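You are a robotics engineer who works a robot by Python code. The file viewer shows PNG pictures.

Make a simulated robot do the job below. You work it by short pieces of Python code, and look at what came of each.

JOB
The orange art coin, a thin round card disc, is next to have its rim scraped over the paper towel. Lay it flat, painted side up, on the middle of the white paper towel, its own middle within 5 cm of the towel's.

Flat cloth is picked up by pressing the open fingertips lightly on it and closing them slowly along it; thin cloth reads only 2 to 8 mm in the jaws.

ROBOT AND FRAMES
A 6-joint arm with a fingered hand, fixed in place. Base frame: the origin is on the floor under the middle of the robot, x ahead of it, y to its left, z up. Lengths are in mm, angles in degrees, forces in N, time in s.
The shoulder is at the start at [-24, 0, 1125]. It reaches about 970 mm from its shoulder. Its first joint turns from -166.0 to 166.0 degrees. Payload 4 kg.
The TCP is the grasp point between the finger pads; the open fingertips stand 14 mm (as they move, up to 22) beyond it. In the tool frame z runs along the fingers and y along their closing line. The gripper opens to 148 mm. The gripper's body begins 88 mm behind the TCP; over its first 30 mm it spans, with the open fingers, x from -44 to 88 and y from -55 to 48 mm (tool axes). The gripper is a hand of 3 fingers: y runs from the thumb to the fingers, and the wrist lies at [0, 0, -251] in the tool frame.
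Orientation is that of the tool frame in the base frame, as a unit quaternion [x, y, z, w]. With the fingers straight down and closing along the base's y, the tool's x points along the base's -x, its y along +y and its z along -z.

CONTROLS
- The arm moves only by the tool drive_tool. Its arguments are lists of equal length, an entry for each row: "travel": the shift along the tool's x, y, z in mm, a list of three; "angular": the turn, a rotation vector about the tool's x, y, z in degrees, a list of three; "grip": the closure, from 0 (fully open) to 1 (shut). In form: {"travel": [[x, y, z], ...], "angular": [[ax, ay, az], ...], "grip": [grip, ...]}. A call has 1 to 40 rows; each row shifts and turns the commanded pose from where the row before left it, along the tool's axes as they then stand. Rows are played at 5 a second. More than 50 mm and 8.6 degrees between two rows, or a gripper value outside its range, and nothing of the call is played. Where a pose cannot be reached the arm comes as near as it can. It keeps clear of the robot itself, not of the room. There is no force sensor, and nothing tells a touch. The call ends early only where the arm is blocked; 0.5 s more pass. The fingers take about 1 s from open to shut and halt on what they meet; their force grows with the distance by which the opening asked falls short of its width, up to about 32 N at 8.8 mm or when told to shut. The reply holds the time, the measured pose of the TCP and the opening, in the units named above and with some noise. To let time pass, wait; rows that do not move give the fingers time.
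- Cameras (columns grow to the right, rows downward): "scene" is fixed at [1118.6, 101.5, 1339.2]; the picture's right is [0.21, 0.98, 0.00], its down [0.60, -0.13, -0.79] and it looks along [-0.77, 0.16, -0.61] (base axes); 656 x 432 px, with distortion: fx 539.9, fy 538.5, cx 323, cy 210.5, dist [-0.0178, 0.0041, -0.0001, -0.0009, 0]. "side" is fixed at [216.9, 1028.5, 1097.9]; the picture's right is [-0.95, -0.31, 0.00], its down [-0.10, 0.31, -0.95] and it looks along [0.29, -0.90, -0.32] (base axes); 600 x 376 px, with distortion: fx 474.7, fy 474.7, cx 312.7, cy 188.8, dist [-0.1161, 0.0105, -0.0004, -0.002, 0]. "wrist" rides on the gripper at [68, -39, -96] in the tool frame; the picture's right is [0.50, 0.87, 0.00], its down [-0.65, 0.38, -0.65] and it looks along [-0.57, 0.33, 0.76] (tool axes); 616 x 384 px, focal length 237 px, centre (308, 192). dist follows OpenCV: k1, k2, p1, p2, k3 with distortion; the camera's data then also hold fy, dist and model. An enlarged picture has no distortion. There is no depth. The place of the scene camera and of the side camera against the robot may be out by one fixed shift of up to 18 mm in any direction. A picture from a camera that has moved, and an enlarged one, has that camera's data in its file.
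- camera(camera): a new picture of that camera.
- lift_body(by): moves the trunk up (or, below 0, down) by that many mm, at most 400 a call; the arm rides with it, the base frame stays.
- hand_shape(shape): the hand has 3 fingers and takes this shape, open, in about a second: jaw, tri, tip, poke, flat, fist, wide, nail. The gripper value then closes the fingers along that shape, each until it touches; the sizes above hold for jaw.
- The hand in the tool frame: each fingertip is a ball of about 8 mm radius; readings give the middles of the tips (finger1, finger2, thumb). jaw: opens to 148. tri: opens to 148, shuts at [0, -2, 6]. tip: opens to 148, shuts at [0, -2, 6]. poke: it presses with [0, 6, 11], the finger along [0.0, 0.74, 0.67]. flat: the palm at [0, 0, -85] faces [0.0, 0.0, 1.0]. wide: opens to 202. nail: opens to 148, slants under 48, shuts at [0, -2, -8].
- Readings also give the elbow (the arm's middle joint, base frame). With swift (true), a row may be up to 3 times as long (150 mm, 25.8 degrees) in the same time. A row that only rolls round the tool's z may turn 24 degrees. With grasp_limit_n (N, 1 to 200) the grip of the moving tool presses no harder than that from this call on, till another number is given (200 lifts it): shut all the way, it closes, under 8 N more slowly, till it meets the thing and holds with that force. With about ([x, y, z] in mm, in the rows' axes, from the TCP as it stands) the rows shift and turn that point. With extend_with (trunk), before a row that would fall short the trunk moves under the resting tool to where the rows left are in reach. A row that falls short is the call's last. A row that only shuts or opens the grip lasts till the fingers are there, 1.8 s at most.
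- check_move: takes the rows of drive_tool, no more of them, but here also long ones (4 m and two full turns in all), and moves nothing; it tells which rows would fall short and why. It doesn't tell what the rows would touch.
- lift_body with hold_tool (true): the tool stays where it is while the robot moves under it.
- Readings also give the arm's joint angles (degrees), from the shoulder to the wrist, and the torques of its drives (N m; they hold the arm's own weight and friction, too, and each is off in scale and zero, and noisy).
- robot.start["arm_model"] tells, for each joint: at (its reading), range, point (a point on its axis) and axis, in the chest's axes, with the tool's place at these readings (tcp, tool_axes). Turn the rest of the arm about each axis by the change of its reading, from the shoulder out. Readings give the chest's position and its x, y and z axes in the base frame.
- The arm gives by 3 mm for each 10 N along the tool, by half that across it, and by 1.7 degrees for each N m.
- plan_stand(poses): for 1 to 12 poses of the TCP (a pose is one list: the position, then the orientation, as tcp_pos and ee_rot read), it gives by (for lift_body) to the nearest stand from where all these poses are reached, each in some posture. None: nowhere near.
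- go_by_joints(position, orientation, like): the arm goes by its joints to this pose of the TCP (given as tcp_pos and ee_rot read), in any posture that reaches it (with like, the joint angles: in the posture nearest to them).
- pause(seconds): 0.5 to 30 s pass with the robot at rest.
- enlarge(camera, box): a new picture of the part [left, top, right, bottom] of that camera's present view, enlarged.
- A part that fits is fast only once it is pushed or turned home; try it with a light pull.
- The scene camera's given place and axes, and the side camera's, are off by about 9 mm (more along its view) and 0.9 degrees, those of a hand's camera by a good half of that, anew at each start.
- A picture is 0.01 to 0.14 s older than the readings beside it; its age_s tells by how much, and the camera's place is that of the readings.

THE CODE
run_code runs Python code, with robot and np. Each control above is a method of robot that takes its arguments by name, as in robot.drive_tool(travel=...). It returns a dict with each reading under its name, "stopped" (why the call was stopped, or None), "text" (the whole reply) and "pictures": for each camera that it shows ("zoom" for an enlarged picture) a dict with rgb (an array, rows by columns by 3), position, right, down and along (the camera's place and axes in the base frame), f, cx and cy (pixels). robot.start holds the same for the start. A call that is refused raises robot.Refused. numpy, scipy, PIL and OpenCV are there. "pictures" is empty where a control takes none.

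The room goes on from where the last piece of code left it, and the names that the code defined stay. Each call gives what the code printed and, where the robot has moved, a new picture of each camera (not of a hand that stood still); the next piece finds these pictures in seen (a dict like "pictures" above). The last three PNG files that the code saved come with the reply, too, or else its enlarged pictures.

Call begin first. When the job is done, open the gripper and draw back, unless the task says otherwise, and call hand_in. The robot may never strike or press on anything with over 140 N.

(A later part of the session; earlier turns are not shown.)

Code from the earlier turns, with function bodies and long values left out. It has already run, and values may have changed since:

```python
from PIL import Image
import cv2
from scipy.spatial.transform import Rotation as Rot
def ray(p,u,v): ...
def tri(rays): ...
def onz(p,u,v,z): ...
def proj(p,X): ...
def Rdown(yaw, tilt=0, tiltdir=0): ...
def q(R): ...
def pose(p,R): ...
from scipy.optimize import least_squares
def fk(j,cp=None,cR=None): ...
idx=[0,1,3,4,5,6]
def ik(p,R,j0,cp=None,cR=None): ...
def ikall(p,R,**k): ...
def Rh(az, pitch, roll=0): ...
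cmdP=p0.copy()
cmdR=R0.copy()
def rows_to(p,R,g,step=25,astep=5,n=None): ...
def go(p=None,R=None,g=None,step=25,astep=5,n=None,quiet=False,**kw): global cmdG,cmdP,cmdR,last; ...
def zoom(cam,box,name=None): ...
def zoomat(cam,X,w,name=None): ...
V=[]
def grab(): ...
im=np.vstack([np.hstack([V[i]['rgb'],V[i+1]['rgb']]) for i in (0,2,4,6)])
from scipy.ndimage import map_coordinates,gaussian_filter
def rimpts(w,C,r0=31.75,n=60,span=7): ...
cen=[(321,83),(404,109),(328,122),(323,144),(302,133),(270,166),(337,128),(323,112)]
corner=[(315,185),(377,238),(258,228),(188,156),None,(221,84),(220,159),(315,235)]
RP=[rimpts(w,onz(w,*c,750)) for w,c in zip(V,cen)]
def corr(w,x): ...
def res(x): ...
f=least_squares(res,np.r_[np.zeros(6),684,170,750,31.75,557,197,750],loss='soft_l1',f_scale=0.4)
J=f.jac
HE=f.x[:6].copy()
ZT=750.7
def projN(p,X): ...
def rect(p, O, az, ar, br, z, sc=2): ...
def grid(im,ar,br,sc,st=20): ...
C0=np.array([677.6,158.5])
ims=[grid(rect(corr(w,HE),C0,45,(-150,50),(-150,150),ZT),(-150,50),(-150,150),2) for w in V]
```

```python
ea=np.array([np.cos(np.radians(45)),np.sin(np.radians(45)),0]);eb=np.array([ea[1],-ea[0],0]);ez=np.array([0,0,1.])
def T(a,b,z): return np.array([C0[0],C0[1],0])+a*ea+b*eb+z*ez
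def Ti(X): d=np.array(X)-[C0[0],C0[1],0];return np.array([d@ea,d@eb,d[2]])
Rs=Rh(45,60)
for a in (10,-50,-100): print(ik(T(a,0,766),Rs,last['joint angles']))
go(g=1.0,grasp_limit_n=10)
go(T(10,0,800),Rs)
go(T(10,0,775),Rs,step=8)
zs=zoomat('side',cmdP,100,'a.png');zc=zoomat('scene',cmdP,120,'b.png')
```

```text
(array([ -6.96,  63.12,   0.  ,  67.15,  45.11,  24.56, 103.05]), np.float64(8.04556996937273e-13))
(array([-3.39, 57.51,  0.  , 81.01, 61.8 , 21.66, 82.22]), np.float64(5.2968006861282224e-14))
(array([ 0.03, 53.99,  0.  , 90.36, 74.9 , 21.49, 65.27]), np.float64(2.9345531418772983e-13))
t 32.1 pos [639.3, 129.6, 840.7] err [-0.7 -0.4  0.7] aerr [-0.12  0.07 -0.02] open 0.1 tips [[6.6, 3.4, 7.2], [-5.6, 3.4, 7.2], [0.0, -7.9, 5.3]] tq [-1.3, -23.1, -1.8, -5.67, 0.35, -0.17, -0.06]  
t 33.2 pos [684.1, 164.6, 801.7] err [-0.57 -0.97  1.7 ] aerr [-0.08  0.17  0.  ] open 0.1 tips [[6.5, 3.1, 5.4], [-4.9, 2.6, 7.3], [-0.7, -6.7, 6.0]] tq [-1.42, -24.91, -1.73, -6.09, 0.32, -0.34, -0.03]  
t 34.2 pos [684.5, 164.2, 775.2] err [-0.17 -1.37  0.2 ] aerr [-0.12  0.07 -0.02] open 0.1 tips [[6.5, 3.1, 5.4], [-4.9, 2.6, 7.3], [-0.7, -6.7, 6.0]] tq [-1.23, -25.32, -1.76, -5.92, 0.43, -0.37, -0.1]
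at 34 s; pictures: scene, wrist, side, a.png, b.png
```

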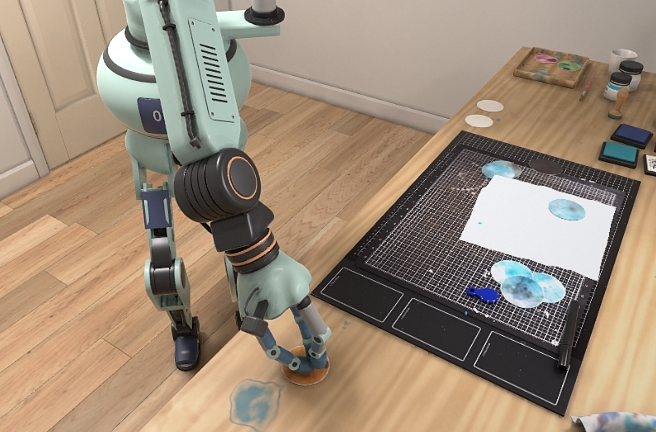

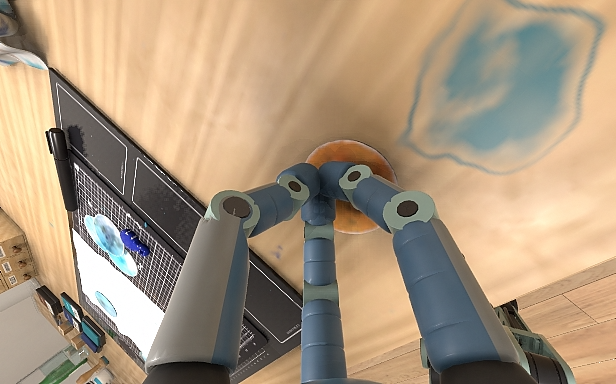

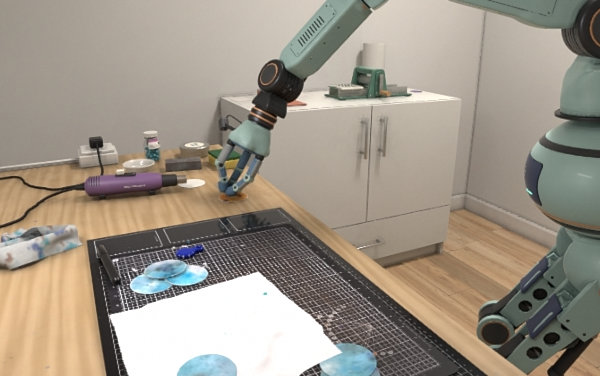

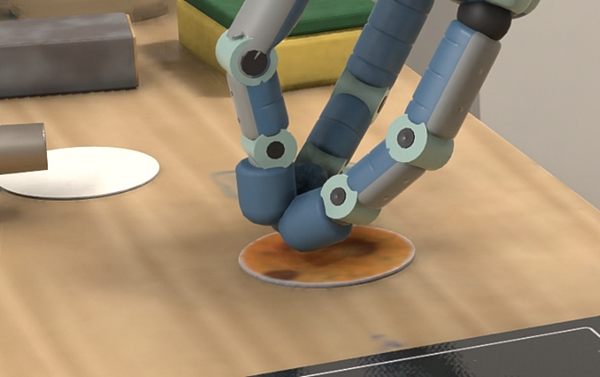

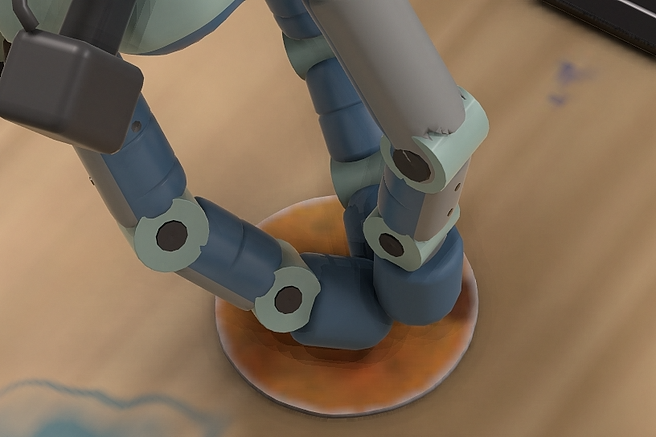

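```python
for z in (773,771,770,769,768,767,766):
    go(T(10,0,z))
zs=zoomat('side',cmdP,100,'a.png')
```

```text
t 34.7 pos [683.8, 167.3, 772.7] err [-0.87  1.73 -0.3 ] aerr [-0.12  0.07 -0.02] open 0.1 tips [[6.5, 3.1, 5.4], [-4.9, 2.6, 7.3], [-0.7, -6.7, 6.0]] tq [-1.09, -24.9, -1.68, -6.41, 0.4, -0.36, -0.1]  
t 35.2 pos [685.0, 165.6, 771.2] err [0.33 0.03 0.2 ] aerr [-0.12  0.07 -0.02] open 0.1 tips [[6.5, 3.1, 5.4], [-4.9, 2.6, 7.3], [-0.7, -6.7, 6.0]] tq [-1.24, -25.14, -1.85, -6.41, 0.39, -0.35, -0.12]  
t 35.7 pos [684.2, 166.0, 771.2] err [-0.47  0.43  1.2 ] aerr [-0.12  0.07 -0.02] open 0.1 tips [[6.5, 3.1, 5.4], [-4.9, 2.6, 7.3], [-0.7, -6.7, 6.0]] tq [-1.11, -25.08, -1.73, -6.45, 0.43, -0.33, -0.11]  
t 36.1 pos [684.1, 166.4, 769.1] err [-0.57  0.83  0.1 ] aerr [-0.12  0.07 -0.02] open 0.1 tips [[6.5, 3.1, 5.4], [-4.9, 2.6, 7.3], [-0.7, -6.7, 6.0]] tq [-1.22, -25.31, -1.7, -6.21, 0.42, -0.31, -0.09]  
t 36.5 pos [684.9, 165.6, 768.7] err [0.23 0.03 0.7 ] aerr [-0.12  0.07 -0.02] open 0.1 tips [[6.5, 3.1, 5.4], [-4.9, 2.6, 7.3], [-0.7, -6.7, 6.0]] tq [-1.17, -25.1, -1.71, -5.78, 0.39, -0.36, -0.08]  
t 36.8 pos [684.9, 165.5, 768.5] err [ 0.23 -0.07  1.5 ] aerr [-0.12  0.07 -0.02] open 0.1 tips [[6.5, 3.1, 5.4], [-4.9, 2.6, 7.3], [-0.7, -6.7, 6.0]] tq [-0.9, -23.59, -1.93, -5.73, 0.32, -0.36, -0.08]  
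t 37.5 pos [684.7, 166.7, 768.7] err [0.03 1.13 2.7 ] aerr [-0.12  0.07 -0.02] open 0.1 tips [[6.5, 3.1, 5.4], [-5.4, 2.2, 6.3], [-0.7, -6.7, 6.0]] tq [-1.52, -22.07, -1.51, -5.14, 0.14, -0.3, -0.05]
at 37 s; pictures: scene, wrist, side, a.png
```

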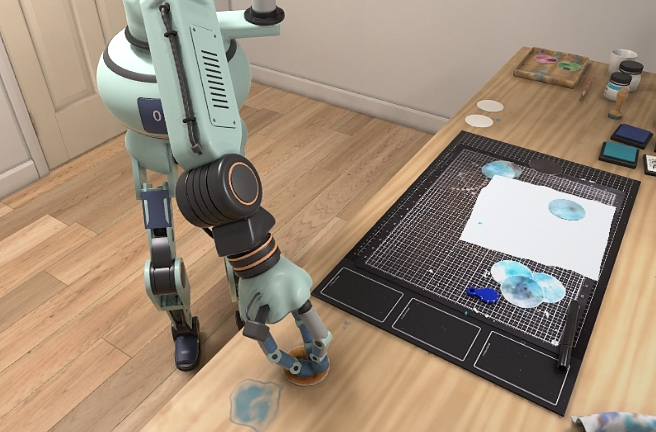

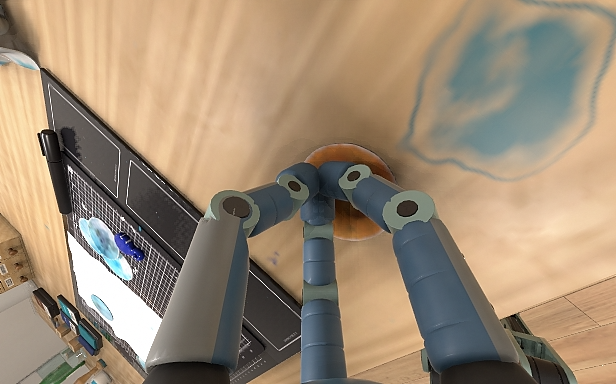

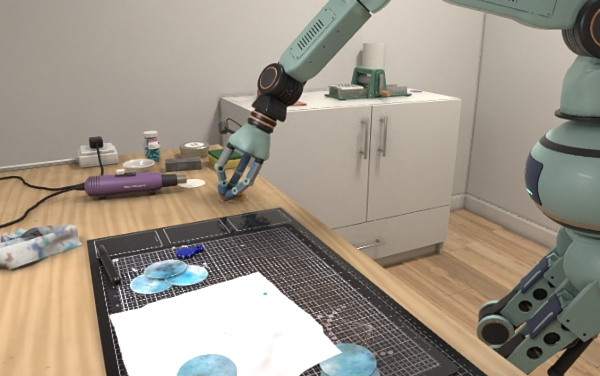

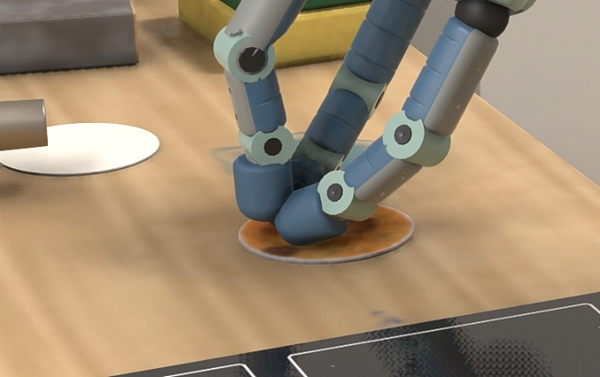

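```python
go(T(-20,0,766),step=3)
def topview(name='a.png',ar=(-160,40),br=(-100,100),z=752.4,sc=3):
    w=corr(robot.camera(camera='wrist')['pictures']['wrist'],HE)
    im=grid(rect(w,C0,45,ar,br,z,sc),ar,br,sc,10 if sc>=4 else 20);Image.fromarray(im).save(name);return w
w=topview()
zs=zoomat('side',cmdP,100,'b.png');zc=zoomat('scene',cmdP,120,'c.png')
```

```text
t 40.0 pos [663.2, 144.8, 767.7] err [-0.26  0.44  1.7 ] aerr [-0.22 -0.16  0.03] open 0.1 tips [[6.0, 1.8, 6.3], [-5.4, 2.2, 6.3], [-0.5, -8.1, 6.8]] tq [-0.33, -21.36, -1.65, -3.66, 0.01, -0.13, -0.1]
at 41 s; pictures: scene, wrist, side, a.png, b.png, c.png
```

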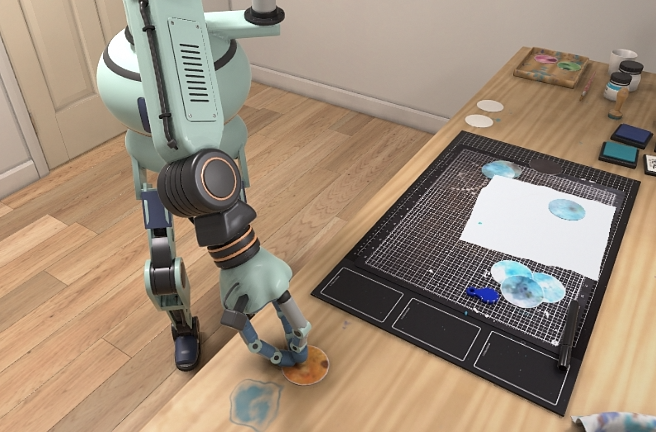

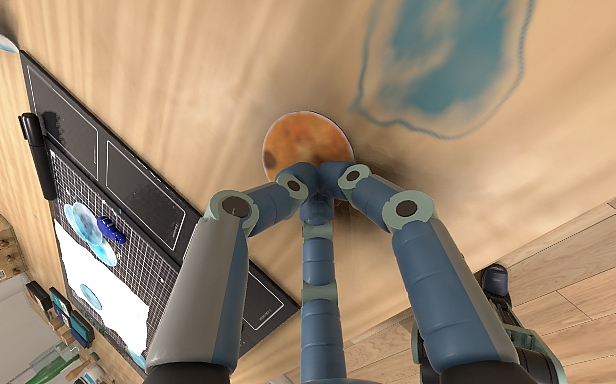

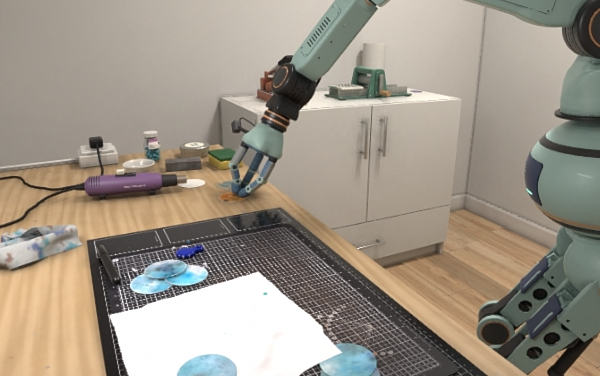

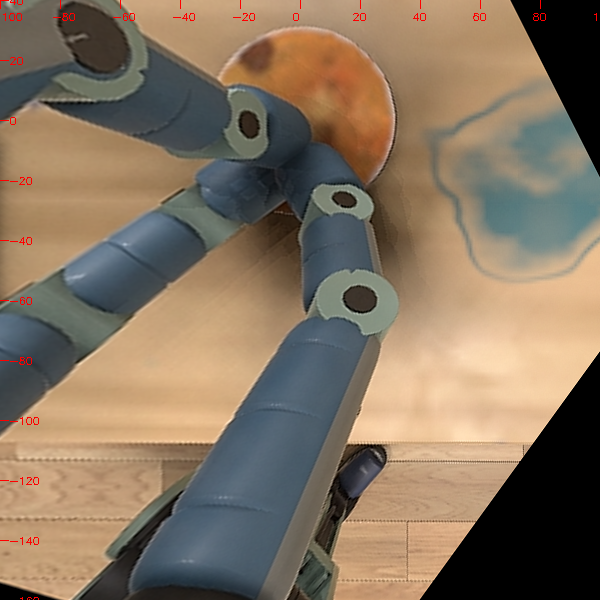

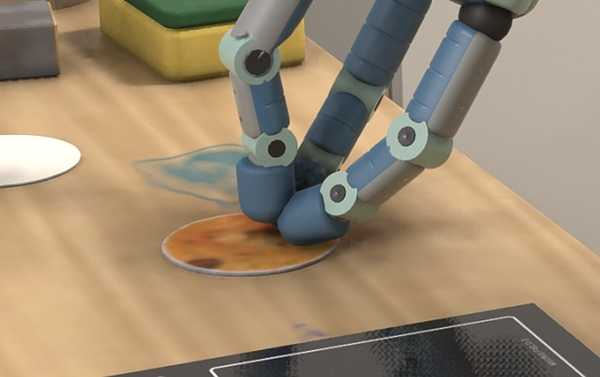

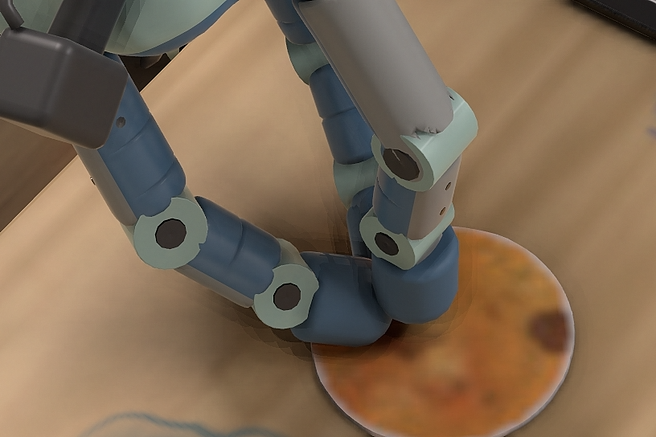

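```python
def tqavg(n=5):
    L=[];Pp=[]
    for i in range(n):
        r=robot.pause(seconds=0.5);L.append(r['joint torques']);Pp.append(r['tcp_pos'])
    return np.mean(L,0),np.mean(Pp,0),r
def jac(j):
    p0_,R0_,_=fk(j);Jv=[]
    for i in idx:
        jj=np.array(j,float);jj[i]+=0.01;p1,R1,_=fk(jj);Jv.append((p1-p0_)/np.radians(0.01)/1000)
    return np.array(Jv)
def force(dt,j):
    # force on the hand from outside
    F=np.linalg.lstsq(jac(j),-np.array(dt)[idx],rcond=None)[0]
    return np.array([F@ea,F@eb,F[2]])
t1,p1,r=tqavg();j1=r['joint angles']
go(T(-20,0,774),step=3)
t2,p2,r=tqavg()
print(t1,t2,p1,p2,force(t1-t2,j1))
```

```text
t 45.4 pos [664.6, 145.0, 773.7] err [ 1.14  0.64 -0.3 ] aerr [-0.14  0.04  0.08] open 0.1 tips [[6.0, 1.8, 6.3], [-5.4, 2.2, 6.3], [-0.5, -8.1, 6.8]] tq [-1.1, -24.53, -1.74, -5.48, 0.24, -0.08, 0.0]  
[ -0.94 -23.11  -1.66  -5.3    0.22  -0.17  -0.05] [ -1.04 -24.38  -1.67  -5.95   0.34  -0.19  -0.05] [664.2  143.2  766.02] [664.5 145.  773.6] [0.2  0.02 1.72]
at 48 s; pictures: scene, wrist, side
```

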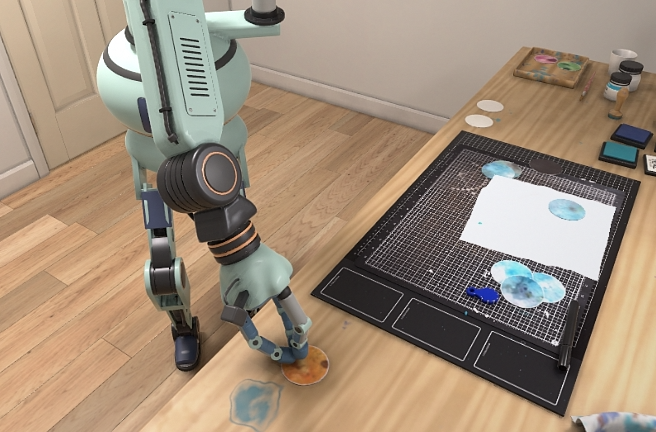

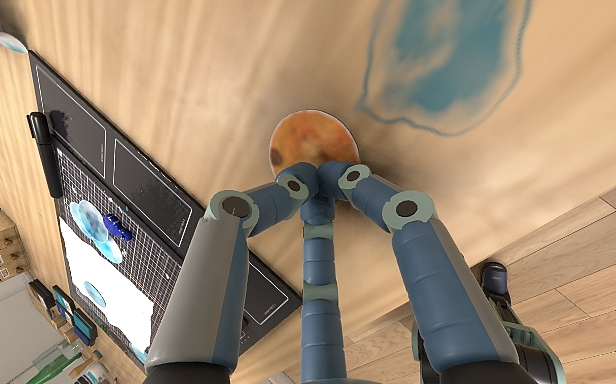

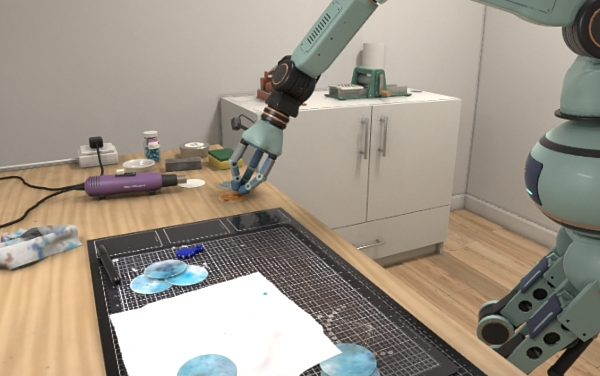

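```python
print(force(np.array([-0.33, -21.36, -1.65, -3.66, 0.01, -0.13, -0.1])-t2,j1))
go(T(-20,0,830))
r=robot.hand_shape(shape='poke');print(r['text'])
zs=zoomat('side',cmdP+[0,0,20],110,'a.png');zc=zoomat('scene',cmdP+[0,0,20],150,'b.png')
```

```text
[2.68 0.69 3.09]
t 49.1 pos [660.8, 144.5, 830.6] err [-2.66  0.14  0.6 ] aerr [-0.14  0.04  0.08] open 0.1 tips [[6.0, 1.8, 6.3], [-5.4, 2.2, 6.3], [-0.5, -8.1, 6.8]] tq [-1.03, -23.87, -1.76, -6.17, 0.27, -0.19, -0.04]  
time: 50.7
tcp_pos: [660.8, 144.5, 830.5]
ee_rot: [0.893, -0.369, 0.099, -0.238]
opening: 0.1
shape: poke
fingertips: [[14.8, 9.0, -29.7], [-14.9, 9.5, -29.7], [-0.2, 1.4, 5.5]]
joint angles: [-5.3, 52.2, 0.0, 78.6, 46.5, 25.0, 100.2]
joint torques: [-1.09, -23.63, -1.52, -6.2, 0.37, -0.26, -0.07]
elbow: [316.5, 28.7, 1281.0]
trunk travel left (down, up): [-275.0, 42.0]
chest position: [-54.9, -0.9, 1129.5]
chest axes: [[0.9912, 0.0, -0.1322], [0.0, 1.0, 0.0], [0.1322, 0.0, 0.9912]]
at 51 s; pictures: scene, wrist, side, a.png, b.png
```

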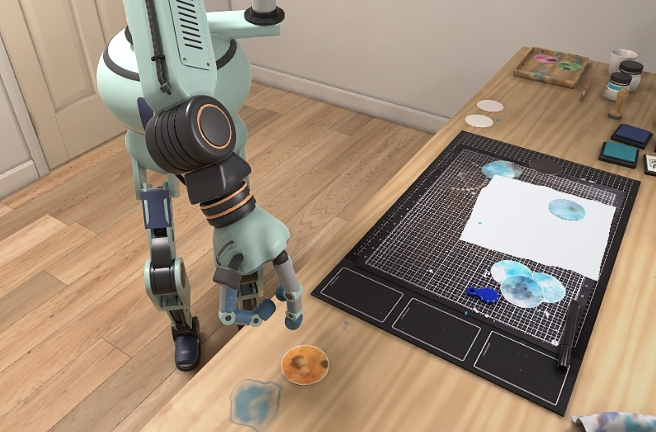

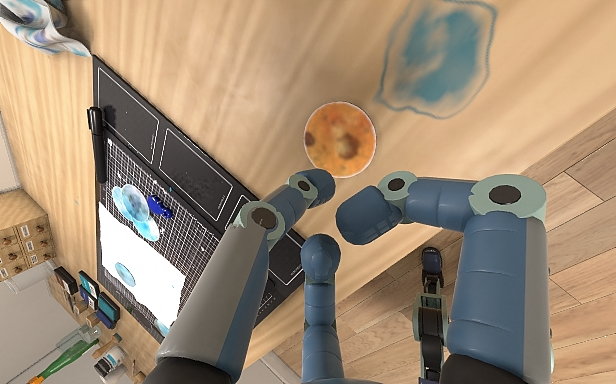

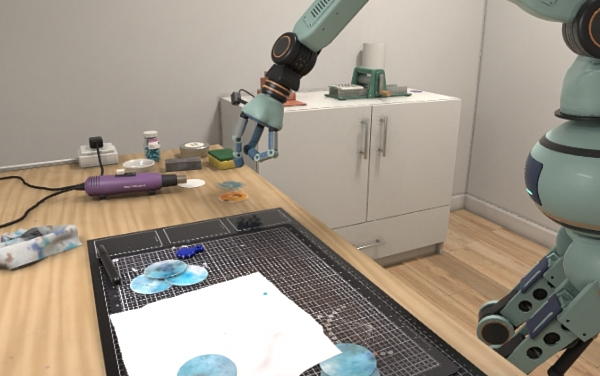

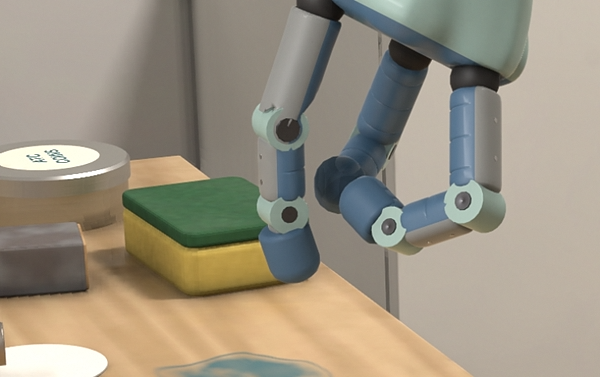

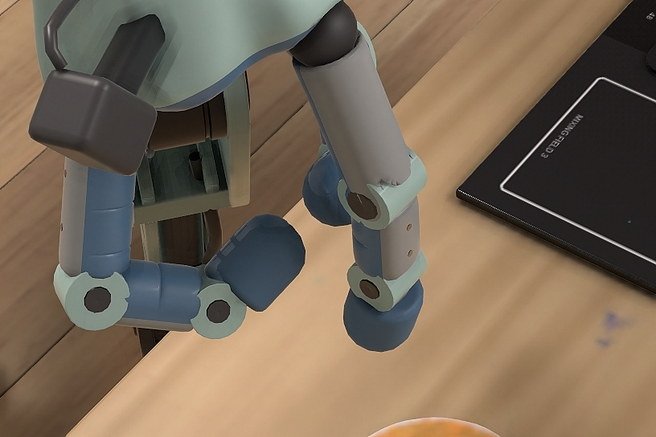

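```python
r=robot.hand_shape(shape='jaw');cmdG=0.
print(r['tcp_pos'],r['opening'])
go(g=0.77)
w=topview('c.png',ar=(-120,80))
go(T(52,0,800))
go(T(52,0,778),step=6)
t0,_,r=tqavg(2)
for z in (775,774,773,772,771,770,769):
    r=go(T(52,0,z),quiet=True);F=force(np.array(r['joint torques'])-t0,r['joint angles'])
    print(z,Ti(r['tcp_pos']),F,r['fingertips'])
    if F[2]>2.0: break
zs=zoomat('side',cmdP,100,'a.png');zc=zoomat('scene',cmdP,120,'b.png')
```

```text
[660.8, 144.5, 830.5] 144.6
t 54.1 pos [660.8, 144.5, 830.5] err [-2.66  0.14  0.5 ] aerr [-0.14  0.04  0.08] open 34.7 tips [[19.3, 10.8, 4.8], [-19.7, 11.3, 5.3], [0.1, -23.9, 5.3]] tq [-1.06, -23.8, -1.66, -6.17, 0.35, -0.27, -0.05]  
t 55.4 pos [713.0, 197.0, 799.9] err [-1.37  1.73 -0.1 ] aerr [-0.24  0.08  0.07] open 34.7 tips [[21.0, 11.5, 6.1], [-21.1, 11.9, 6.3], [0.1, -24.4, 6.3]] tq [-1.1, -26.16, -1.7, -6.9, 0.39, -0.45, -0.07]  
t 56.6 pos [712.0, 194.4, 777.7] err [-2.37 -0.87 -0.3 ] aerr [-0.14  0.04  0.08] open 34.7 tips [[21.0, 11.5, 6.1], [-21.1, 11.9, 6.3], [0.1, -24.4, 6.3]] tq [-1.59, -25.9, -1.58, -6.72, 0.47, -0.51, -0.09]  
775 [ 52.89   0.28 774.8 ] [-0.31 -0.32  0.16] [[21.0, 11.5, 6.1], [-21.1, 11.9, 6.3], [0.1, -24.4, 6.3]]
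774 [ 53.53   1.06 772.6 ] [-0.46 -0.24 -0.04] [[21.0, 11.5, 6.1], [-21.1, 11.9, 6.3], [0.1, -24.4, 6.3]]
773 [ 51.76   0.14 772.1 ] [-0.53 -0.23  0.26] [[21.0, 11.5, 6.1], [-21.1, 11.9, 6.3], [0.1, -24.4, 6.3]]
772 [ 50.63   1.84 771.6 ] [ 0.95  0.23 -0.46] [[21.0, 11.5, 6.1], [-21.1, 11.9, 6.3], [0.1, -24.4, 6.3]]
771 [ 50.49   1.84 771.2 ] [-0.18 -0.75  1.67] [[21.0, 11.5, 6.1], [-21.1, 11.9, 6.3], [0.1, -24.4, 6.3]]
770 [ 50.13   0.07 771.7 ] [-0.8  -1.04  3.87] [[21.0, 11.5, 6.1], [-21.1, 11.9, 6.3], [0.1, -24.4, 6.3]]
at 60 s; pictures: scene, wrist, side, c.png, a.png, b.png
```

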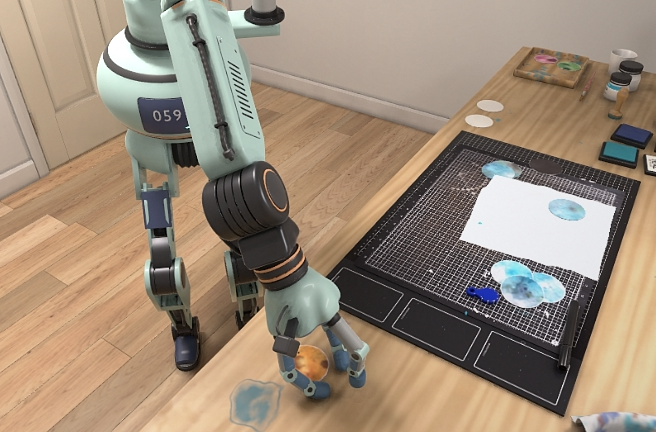

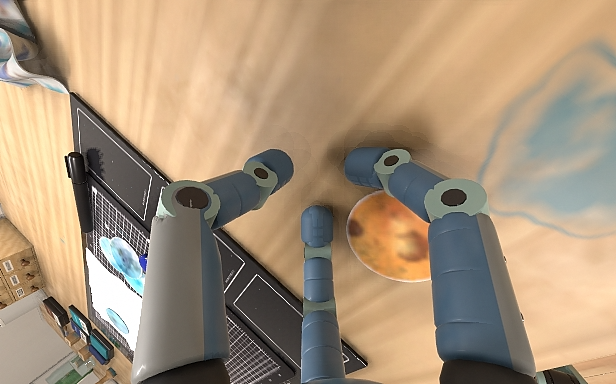

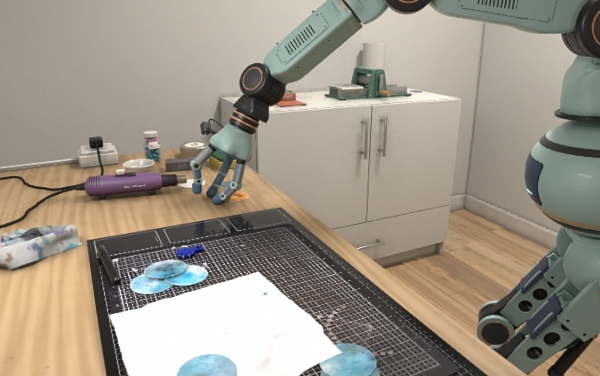

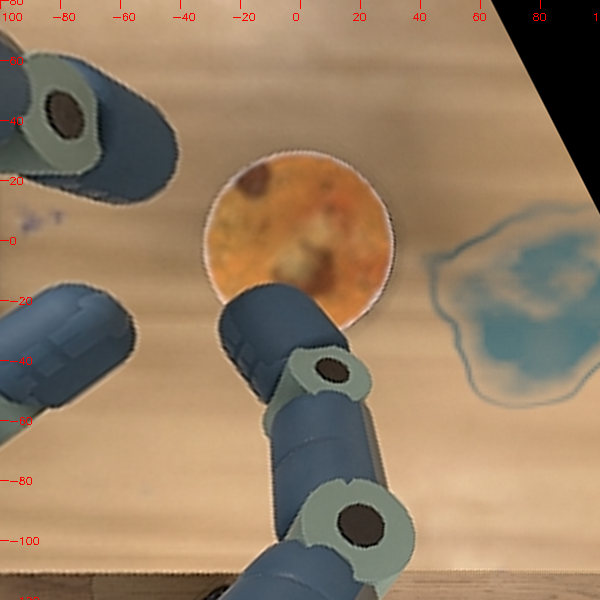

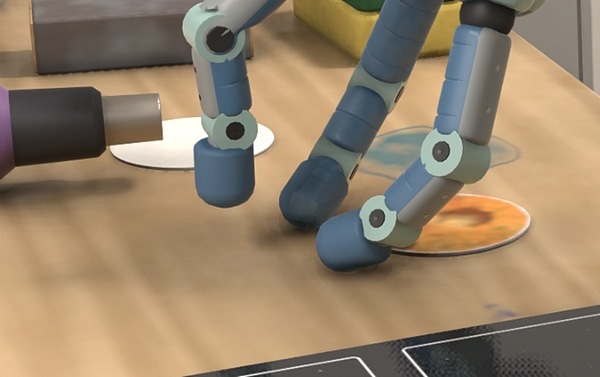

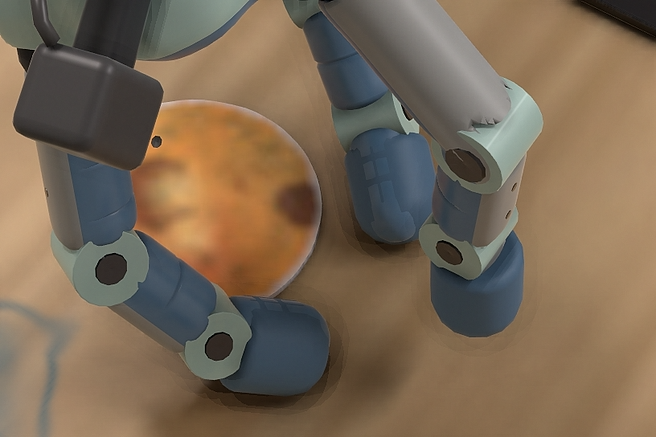

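```python
r=go(T(17,0,770.3),step=2.5)
print(force(np.array(r['joint torques'])-t0,r['joint angles']))
w=topview('c.png',ar=(-130,70))
zs=zoomat('side',cmdP,100,'a.png');zc=zoomat('scene',cmdP,120,'b.png')
```

```text
t 63.6 pos [689.1, 170.6, 771.2] err [-0.52  0.08  0.9 ] aerr [-0.14  0.04  0.08] open 35.7 tips [[22.6, 13.3, 6.1], [-22.2, 12.8, 6.0], [0.1, -24.4, 6.3]] tq [-0.45, -22.77, -1.67, -4.85, -0.05, -0.21, -0.03]  
[ 1.54 -0.39  3.91]
at 64 s; pictures: scene, wrist, side, c.png, a.png, b.png
```

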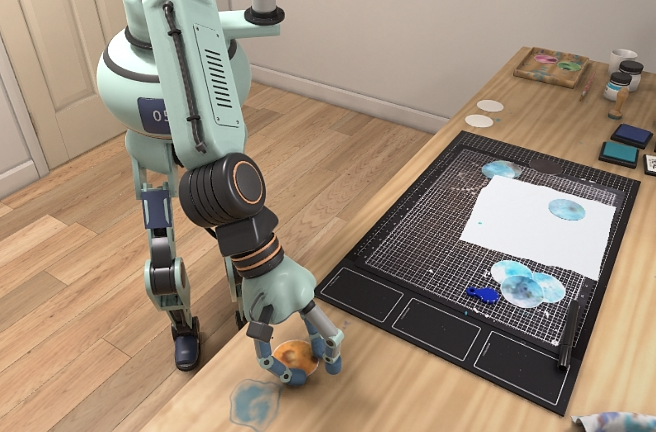

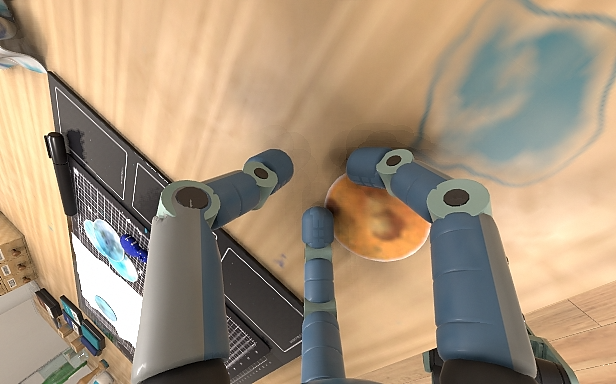

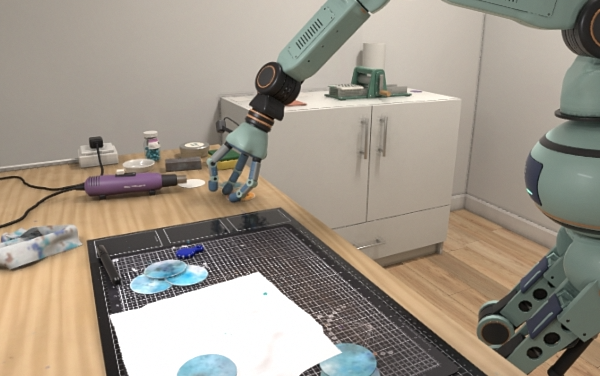

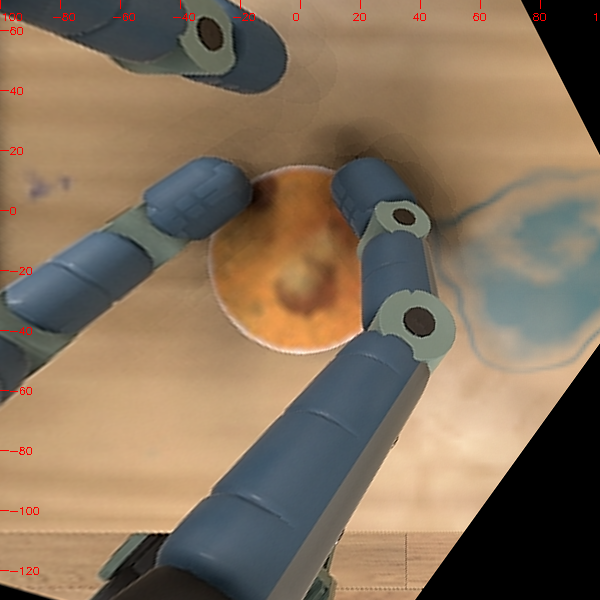

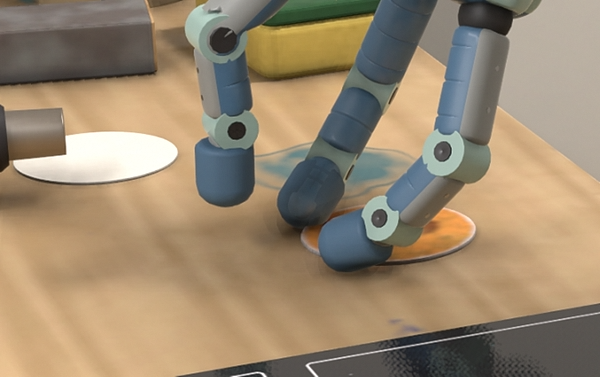

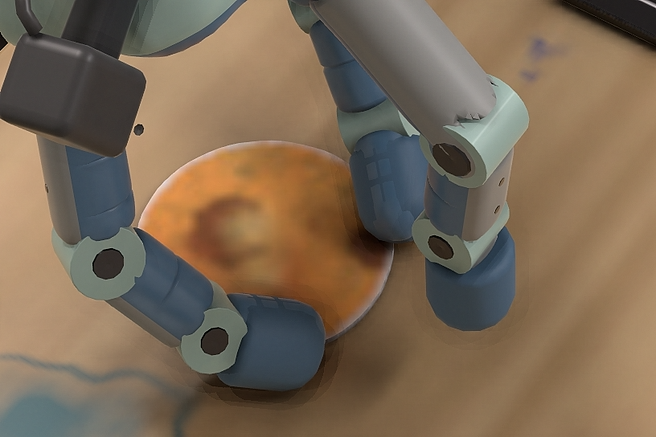

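```python
r=go(T(-48,0,770.3),step=3)
print(force(np.array(r['joint torques'])-t0,r['joint angles']))
w=topview('c.png',ar=(-150,-10),br=(-70,70),sc=5,z=751.5)
zs=zoomat('side',cmdP,100,'a.png');zc=zoomat('scene',cmdP,120,'b.png')
```

```text
t 68.3 pos [642.6, 122.9, 771.1] err [-1.06 -1.66  0.8 ] aerr [-0.12  0.07 -0.02] open 35.3 tips [[22.6, 13.3, 6.1], [-22.4, 11.4, 6.1], [0.1, -24.4, 6.3]] tq [-0.86, -22.15, -1.7, -5.08, 0.09, -0.13, -0.07]  
[ 0.3  -0.39  5.54]
at 68 s; pictures: scene, wrist, side, c.png, a.png, b.png
```

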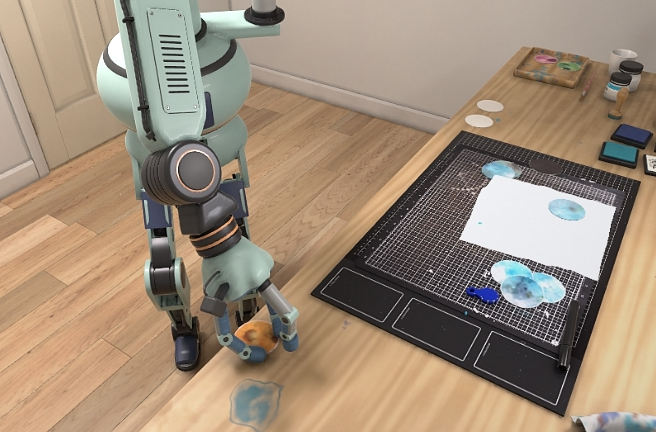

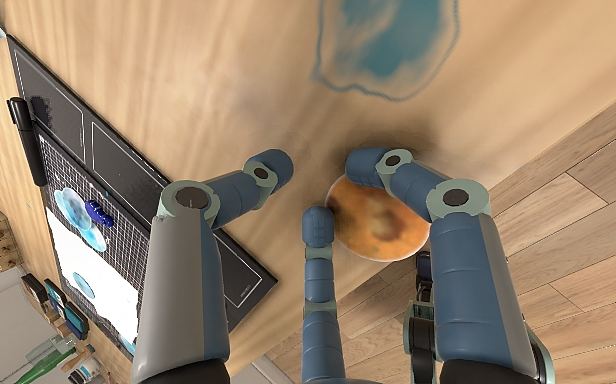

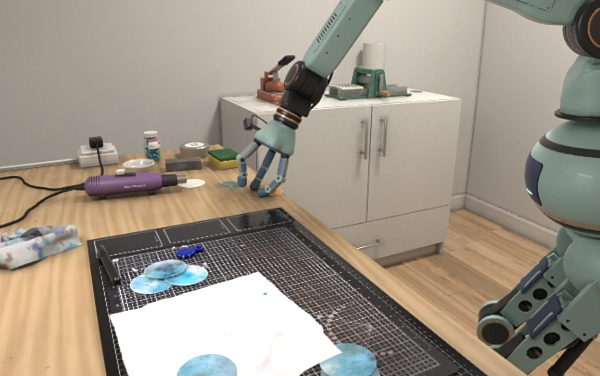

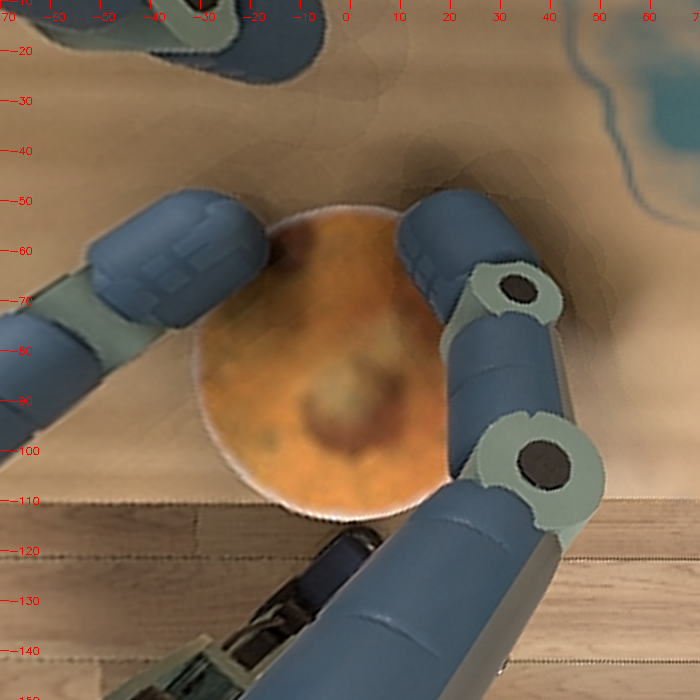

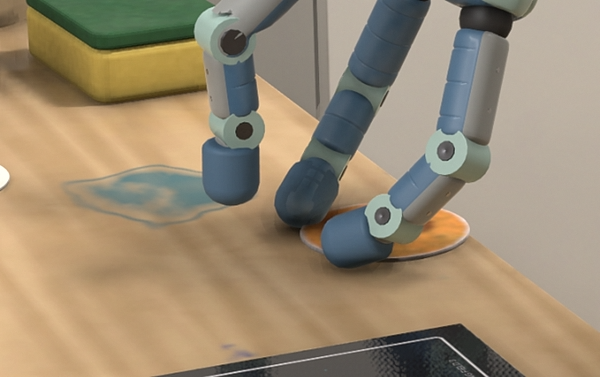

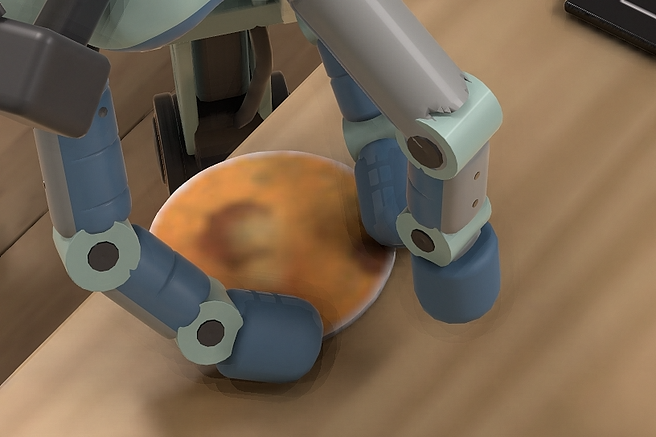

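```python
r=go(T(-66,0,770.3),step=2)
w=topview('c.png',ar=(-160,-20),br=(-70,70),sc=5,z=751.5)
zw=zoom('wrist',[290,150,470,262],'a.png');zc=zoomat('scene',cmdP,120,'b.png')
```

```text
t 70.5 pos [629.4, 111.6, 770.9] err [-1.53 -0.23  0.6 ] aerr [-0.14  0.04  0.08] open 34.2 tips [[21.0, 13.3, 6.6], [-22.4, 11.4, 6.1], [0.1, -24.4, 6.3]] tq [-0.49, -22.69, -1.56, -4.64, 0.08, -0.14, -0.03]
at 71 s; pictures: scene, wrist, side, c.png, a.png, b.png
```

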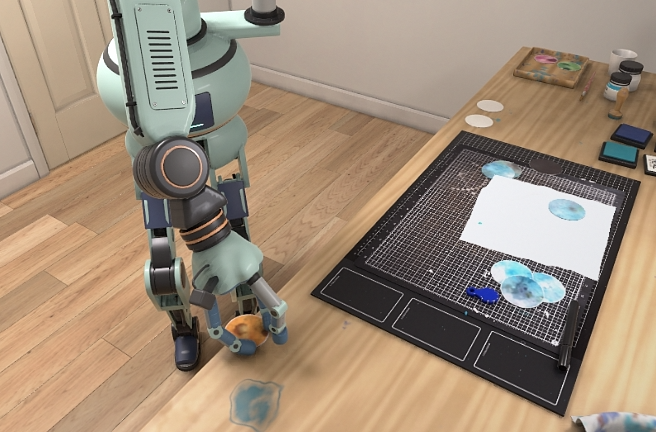

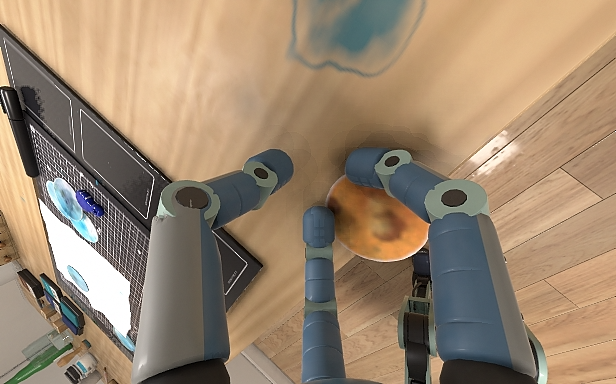

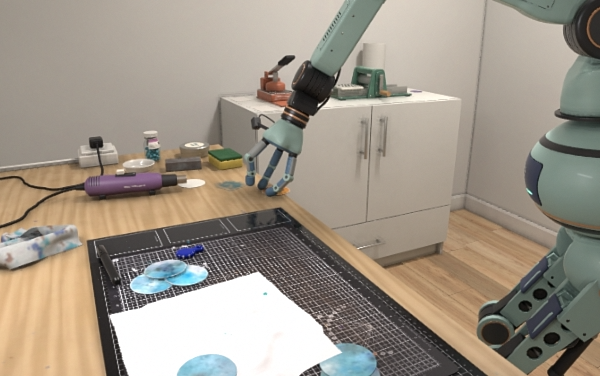

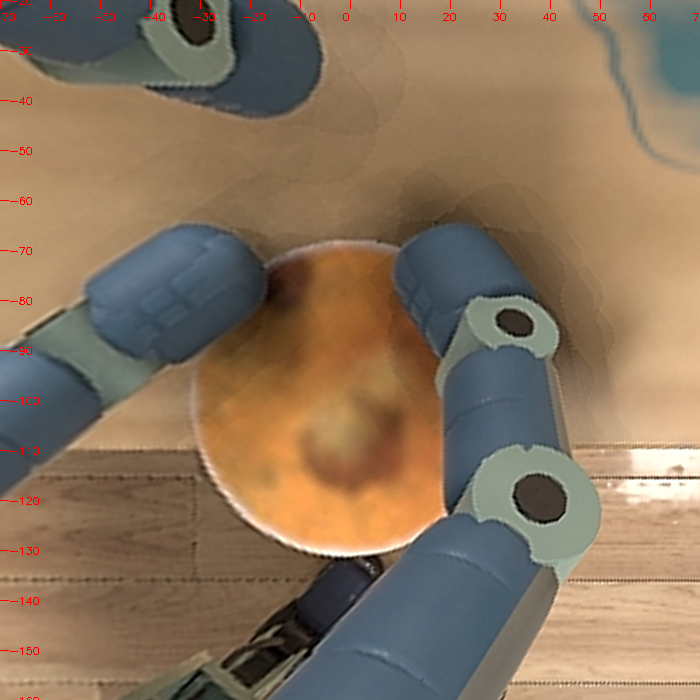

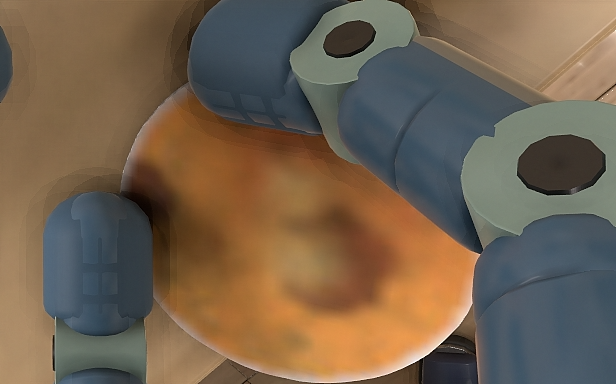

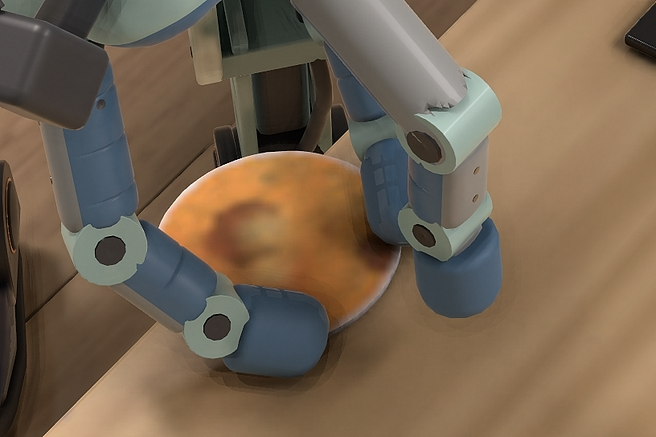

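```python
r=go(T(-69.5,0,770.3),step=1.2)
r=go(T(-63,0,771.5),step=1.5)
r=go(T(-55,0,800),step=6)
w=topview('c.png',ar=(-160,-20),br=(-70,70),sc=5,z=751.5)
r=go(T(-110,0,830),g=0.4)
w=topview('b.png',ar=(-160,-20),br=(-70,70),sc=5,z=751.5)
```

```text
t 71.6 pos [627.2, 108.5, 771.1] err [-1.26 -0.86  0.8 ] aerr [-0.12  0.07 -0.02] open 34.6 tips [[21.4, 12.0, 5.6], [-21.8, 11.8, 6.3], [0.1, -24.4, 6.3]] tq [-0.37, -21.7, -1.6, -4.23, 0.19, -0.22, -0.09]  
t 73.1 pos [632.0, 112.2, 772.3] err [-1.05 -1.75  0.8 ] aerr [-0.24  0.08  0.07] open 35.0 tips [[21.0, 13.2, 5.7], [-21.9, 13.5, 4.9], [0.1, -24.4, 6.3]] tq [-0.99, -23.38, -1.52, -4.95, 0.42, -0.03, -0.1]  
t 74.6 pos [638.4, 119.1, 799.5] err [-0.31 -0.51 -0.5 ] aerr [-0.14  0.04  0.08] open 35.5 tips [[21.0, 13.2, 5.7], [-21.8, 12.7, 4.9], [0.1, -24.4, 6.3]] tq [-0.79, -23.35, -1.84, -5.49, 0.42, -0.19, -0.15]  
t 75.6 pos [599.1, 81.1, 830.7] err [-0.72  0.38  0.7 ] aerr [-0.27  0.01 -0.06] open 87.2 tips [[44.9, 26.8, 6.1], [-45.0, 25.7, 6.2], [0.0, -51.7, 5.8]] tq [-1.22, -21.46, -1.71, -5.48, 0.33, 0.08, -0.07]
at 76 s; pictures: scene, wrist, side, c.png, b.png
```

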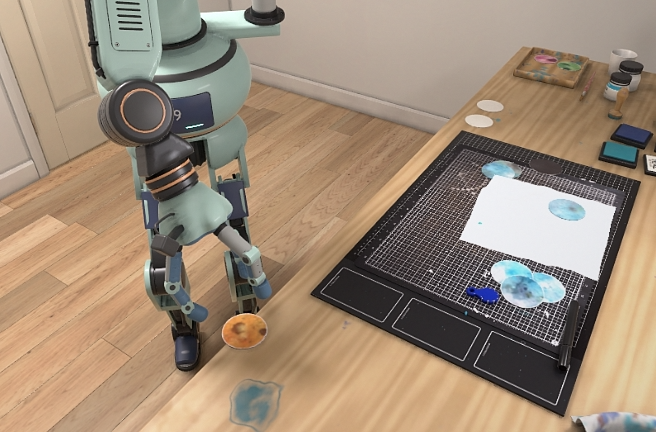

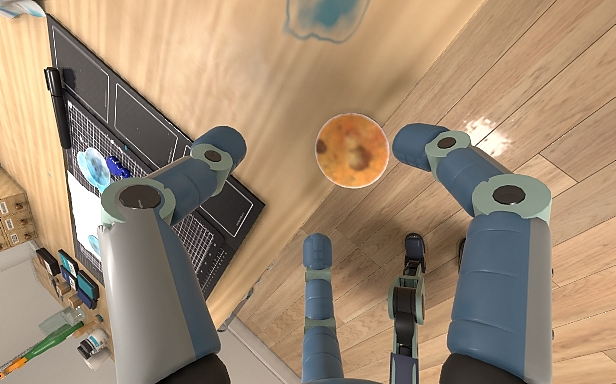

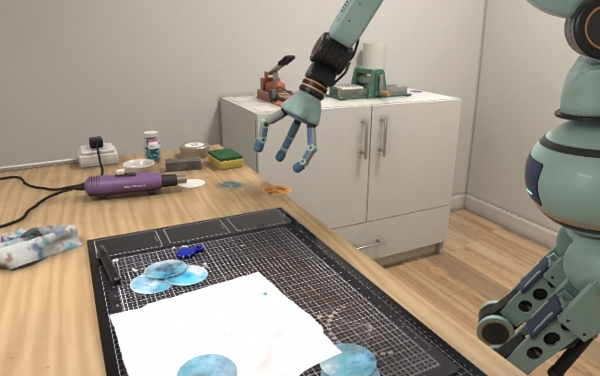

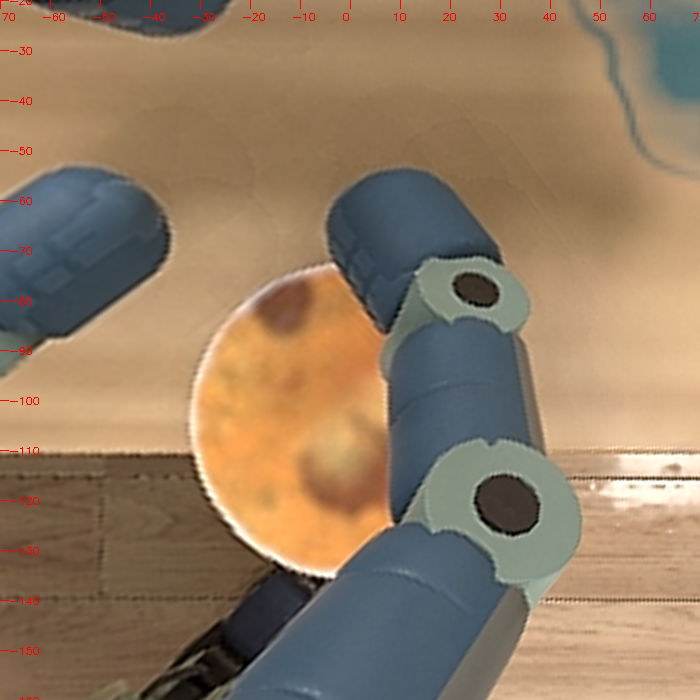

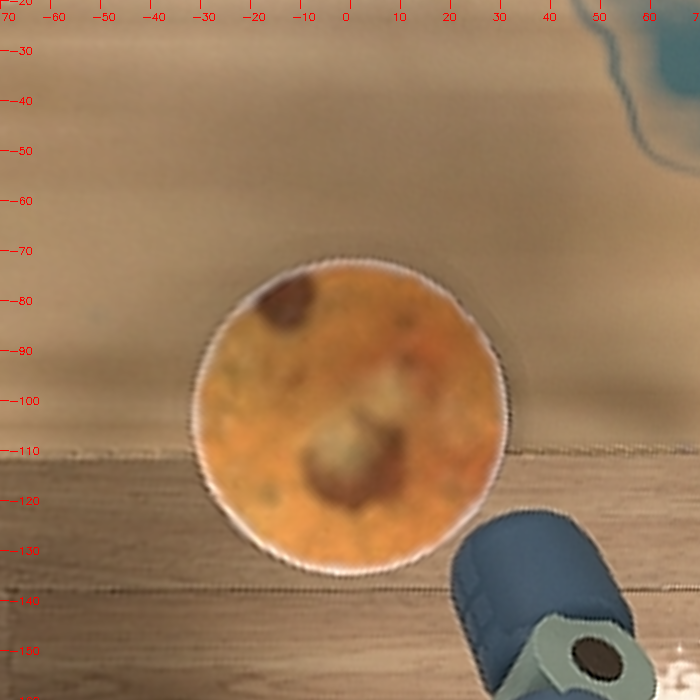

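```python
def simpath(wps,j=None,n=8):
    j=np.array(last['joint angles']) if j is None else j;p,R=cmdP,cmdR
    for p2,R2 in wps:
        rv=Rot.from_matrix(R.T@R2).as_rotvec();mx=0;em=0;lo=np.full(7,999.);hi=-lo
        for k in range(1,n+1):
            jn,e=ik(p+(np.array(p2)-p)*k/n,R@Rot.from_rotvec(rv*k/n).as_matrix(),j);mx=max(mx,np.abs(jn-j).max());em=max(em,e);j=jn;lo=np.minimum(lo,j);hi=np.maximum(hi,j)
        print(np.array(p2),'j',j.round(0),'maxstep',round(mx,1),'err',round(em,1),'J5',lo[4].round(),hi[4].round(),'J6',lo[5].round(),hi[5].round());p,R=np.array(p2,float),R2
    return j
wps=[(T(-110,0,900),Rh(50,35)),([540,330,900],Rh(65,30)),([470,560,880],Rh(75,30)),([470,595,780],Rh(75,30))]
simpath(wps)
print()
simpath([(T(-190,0,830),Rh(45,30)),(T(-190,0,750),Rh(45,0)),(T(-128,0,750),Rh(45,0)),(T(-128,0,860),Rh(45,0)),([540,330,880],Rh(65,15)),([470,560,860],Rh(75,30)),([470,595,780],Rh(75,30))])
```

```text
[599.82  80.72 900.  ] j [  9.  43.   0. 104. 101.  46.  32.] maxstep 8.7 err 0.0 J5 74.0 101.0 J6 25.0 46.0
[540 330 900] j [-16.  45.   0. 104. 115.  45.  24.] maxstep 3.1 err 0.0 J5 103.0 115.0 J6 45.0 46.0
[470 560 880] j [-38.  55.   0.  87. 121.  34.  29.] maxstep 3.5 err 0.0 J5 117.0 122.0 J6 34.0 44.0
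[470 595 780] j [-40.  70.   0.  73. 125.  34.  26.] maxstep 2.2 err 0.0 J5 122.0 125.0 J6 34.0 35.0

[543.25  24.15 830.  ] j [ 17.  51.   0. 112. 113.  58.  11.] maxstep 15.4 err 0.0 J5 80.0 113.0 J6 25.0 58.0
[543.25  24.15 750.  ] j [ 19.  82.   0.  90. 116.  92.   2.] maxstep 4.8 err 0.0 J5 114.0 116.0 J6 62.0 92.0
[587.09  67.99 750.  ] j [ 13.  82.   0.  84. 122.  88.   6.] maxstep 0.9 err 0.0 J5 117.0 122.0 J6 88.0 91.0
[587.09  67.99 860.  ] j [ 13.  66.   0. 100. 122.  88.   7.] maxstep 2.3 err 0.0 J5 122.0 122.0 J6 88.0 88.0
[540 330 880] j [-13.  55.   0. 103. 123.  65.  12.] maxstep 3.6 err 0.0 J5 122.0 124.0 J6 65.0 86.0
[470 560 860] j [-38.  57.   0.  86. 122.  35.  27.] maxstep 4.2 err 0.0 J5 122.0 127.0 J6 35.0 62.0
[470 595 780] j [-40.  70.   0.  73. 125.  34.  26.] maxstep 1.9 err 0.0 J5 123.0 125.0 J6 34.0 35.0
at 76 s; pictures: none, as the robot has not moved
```

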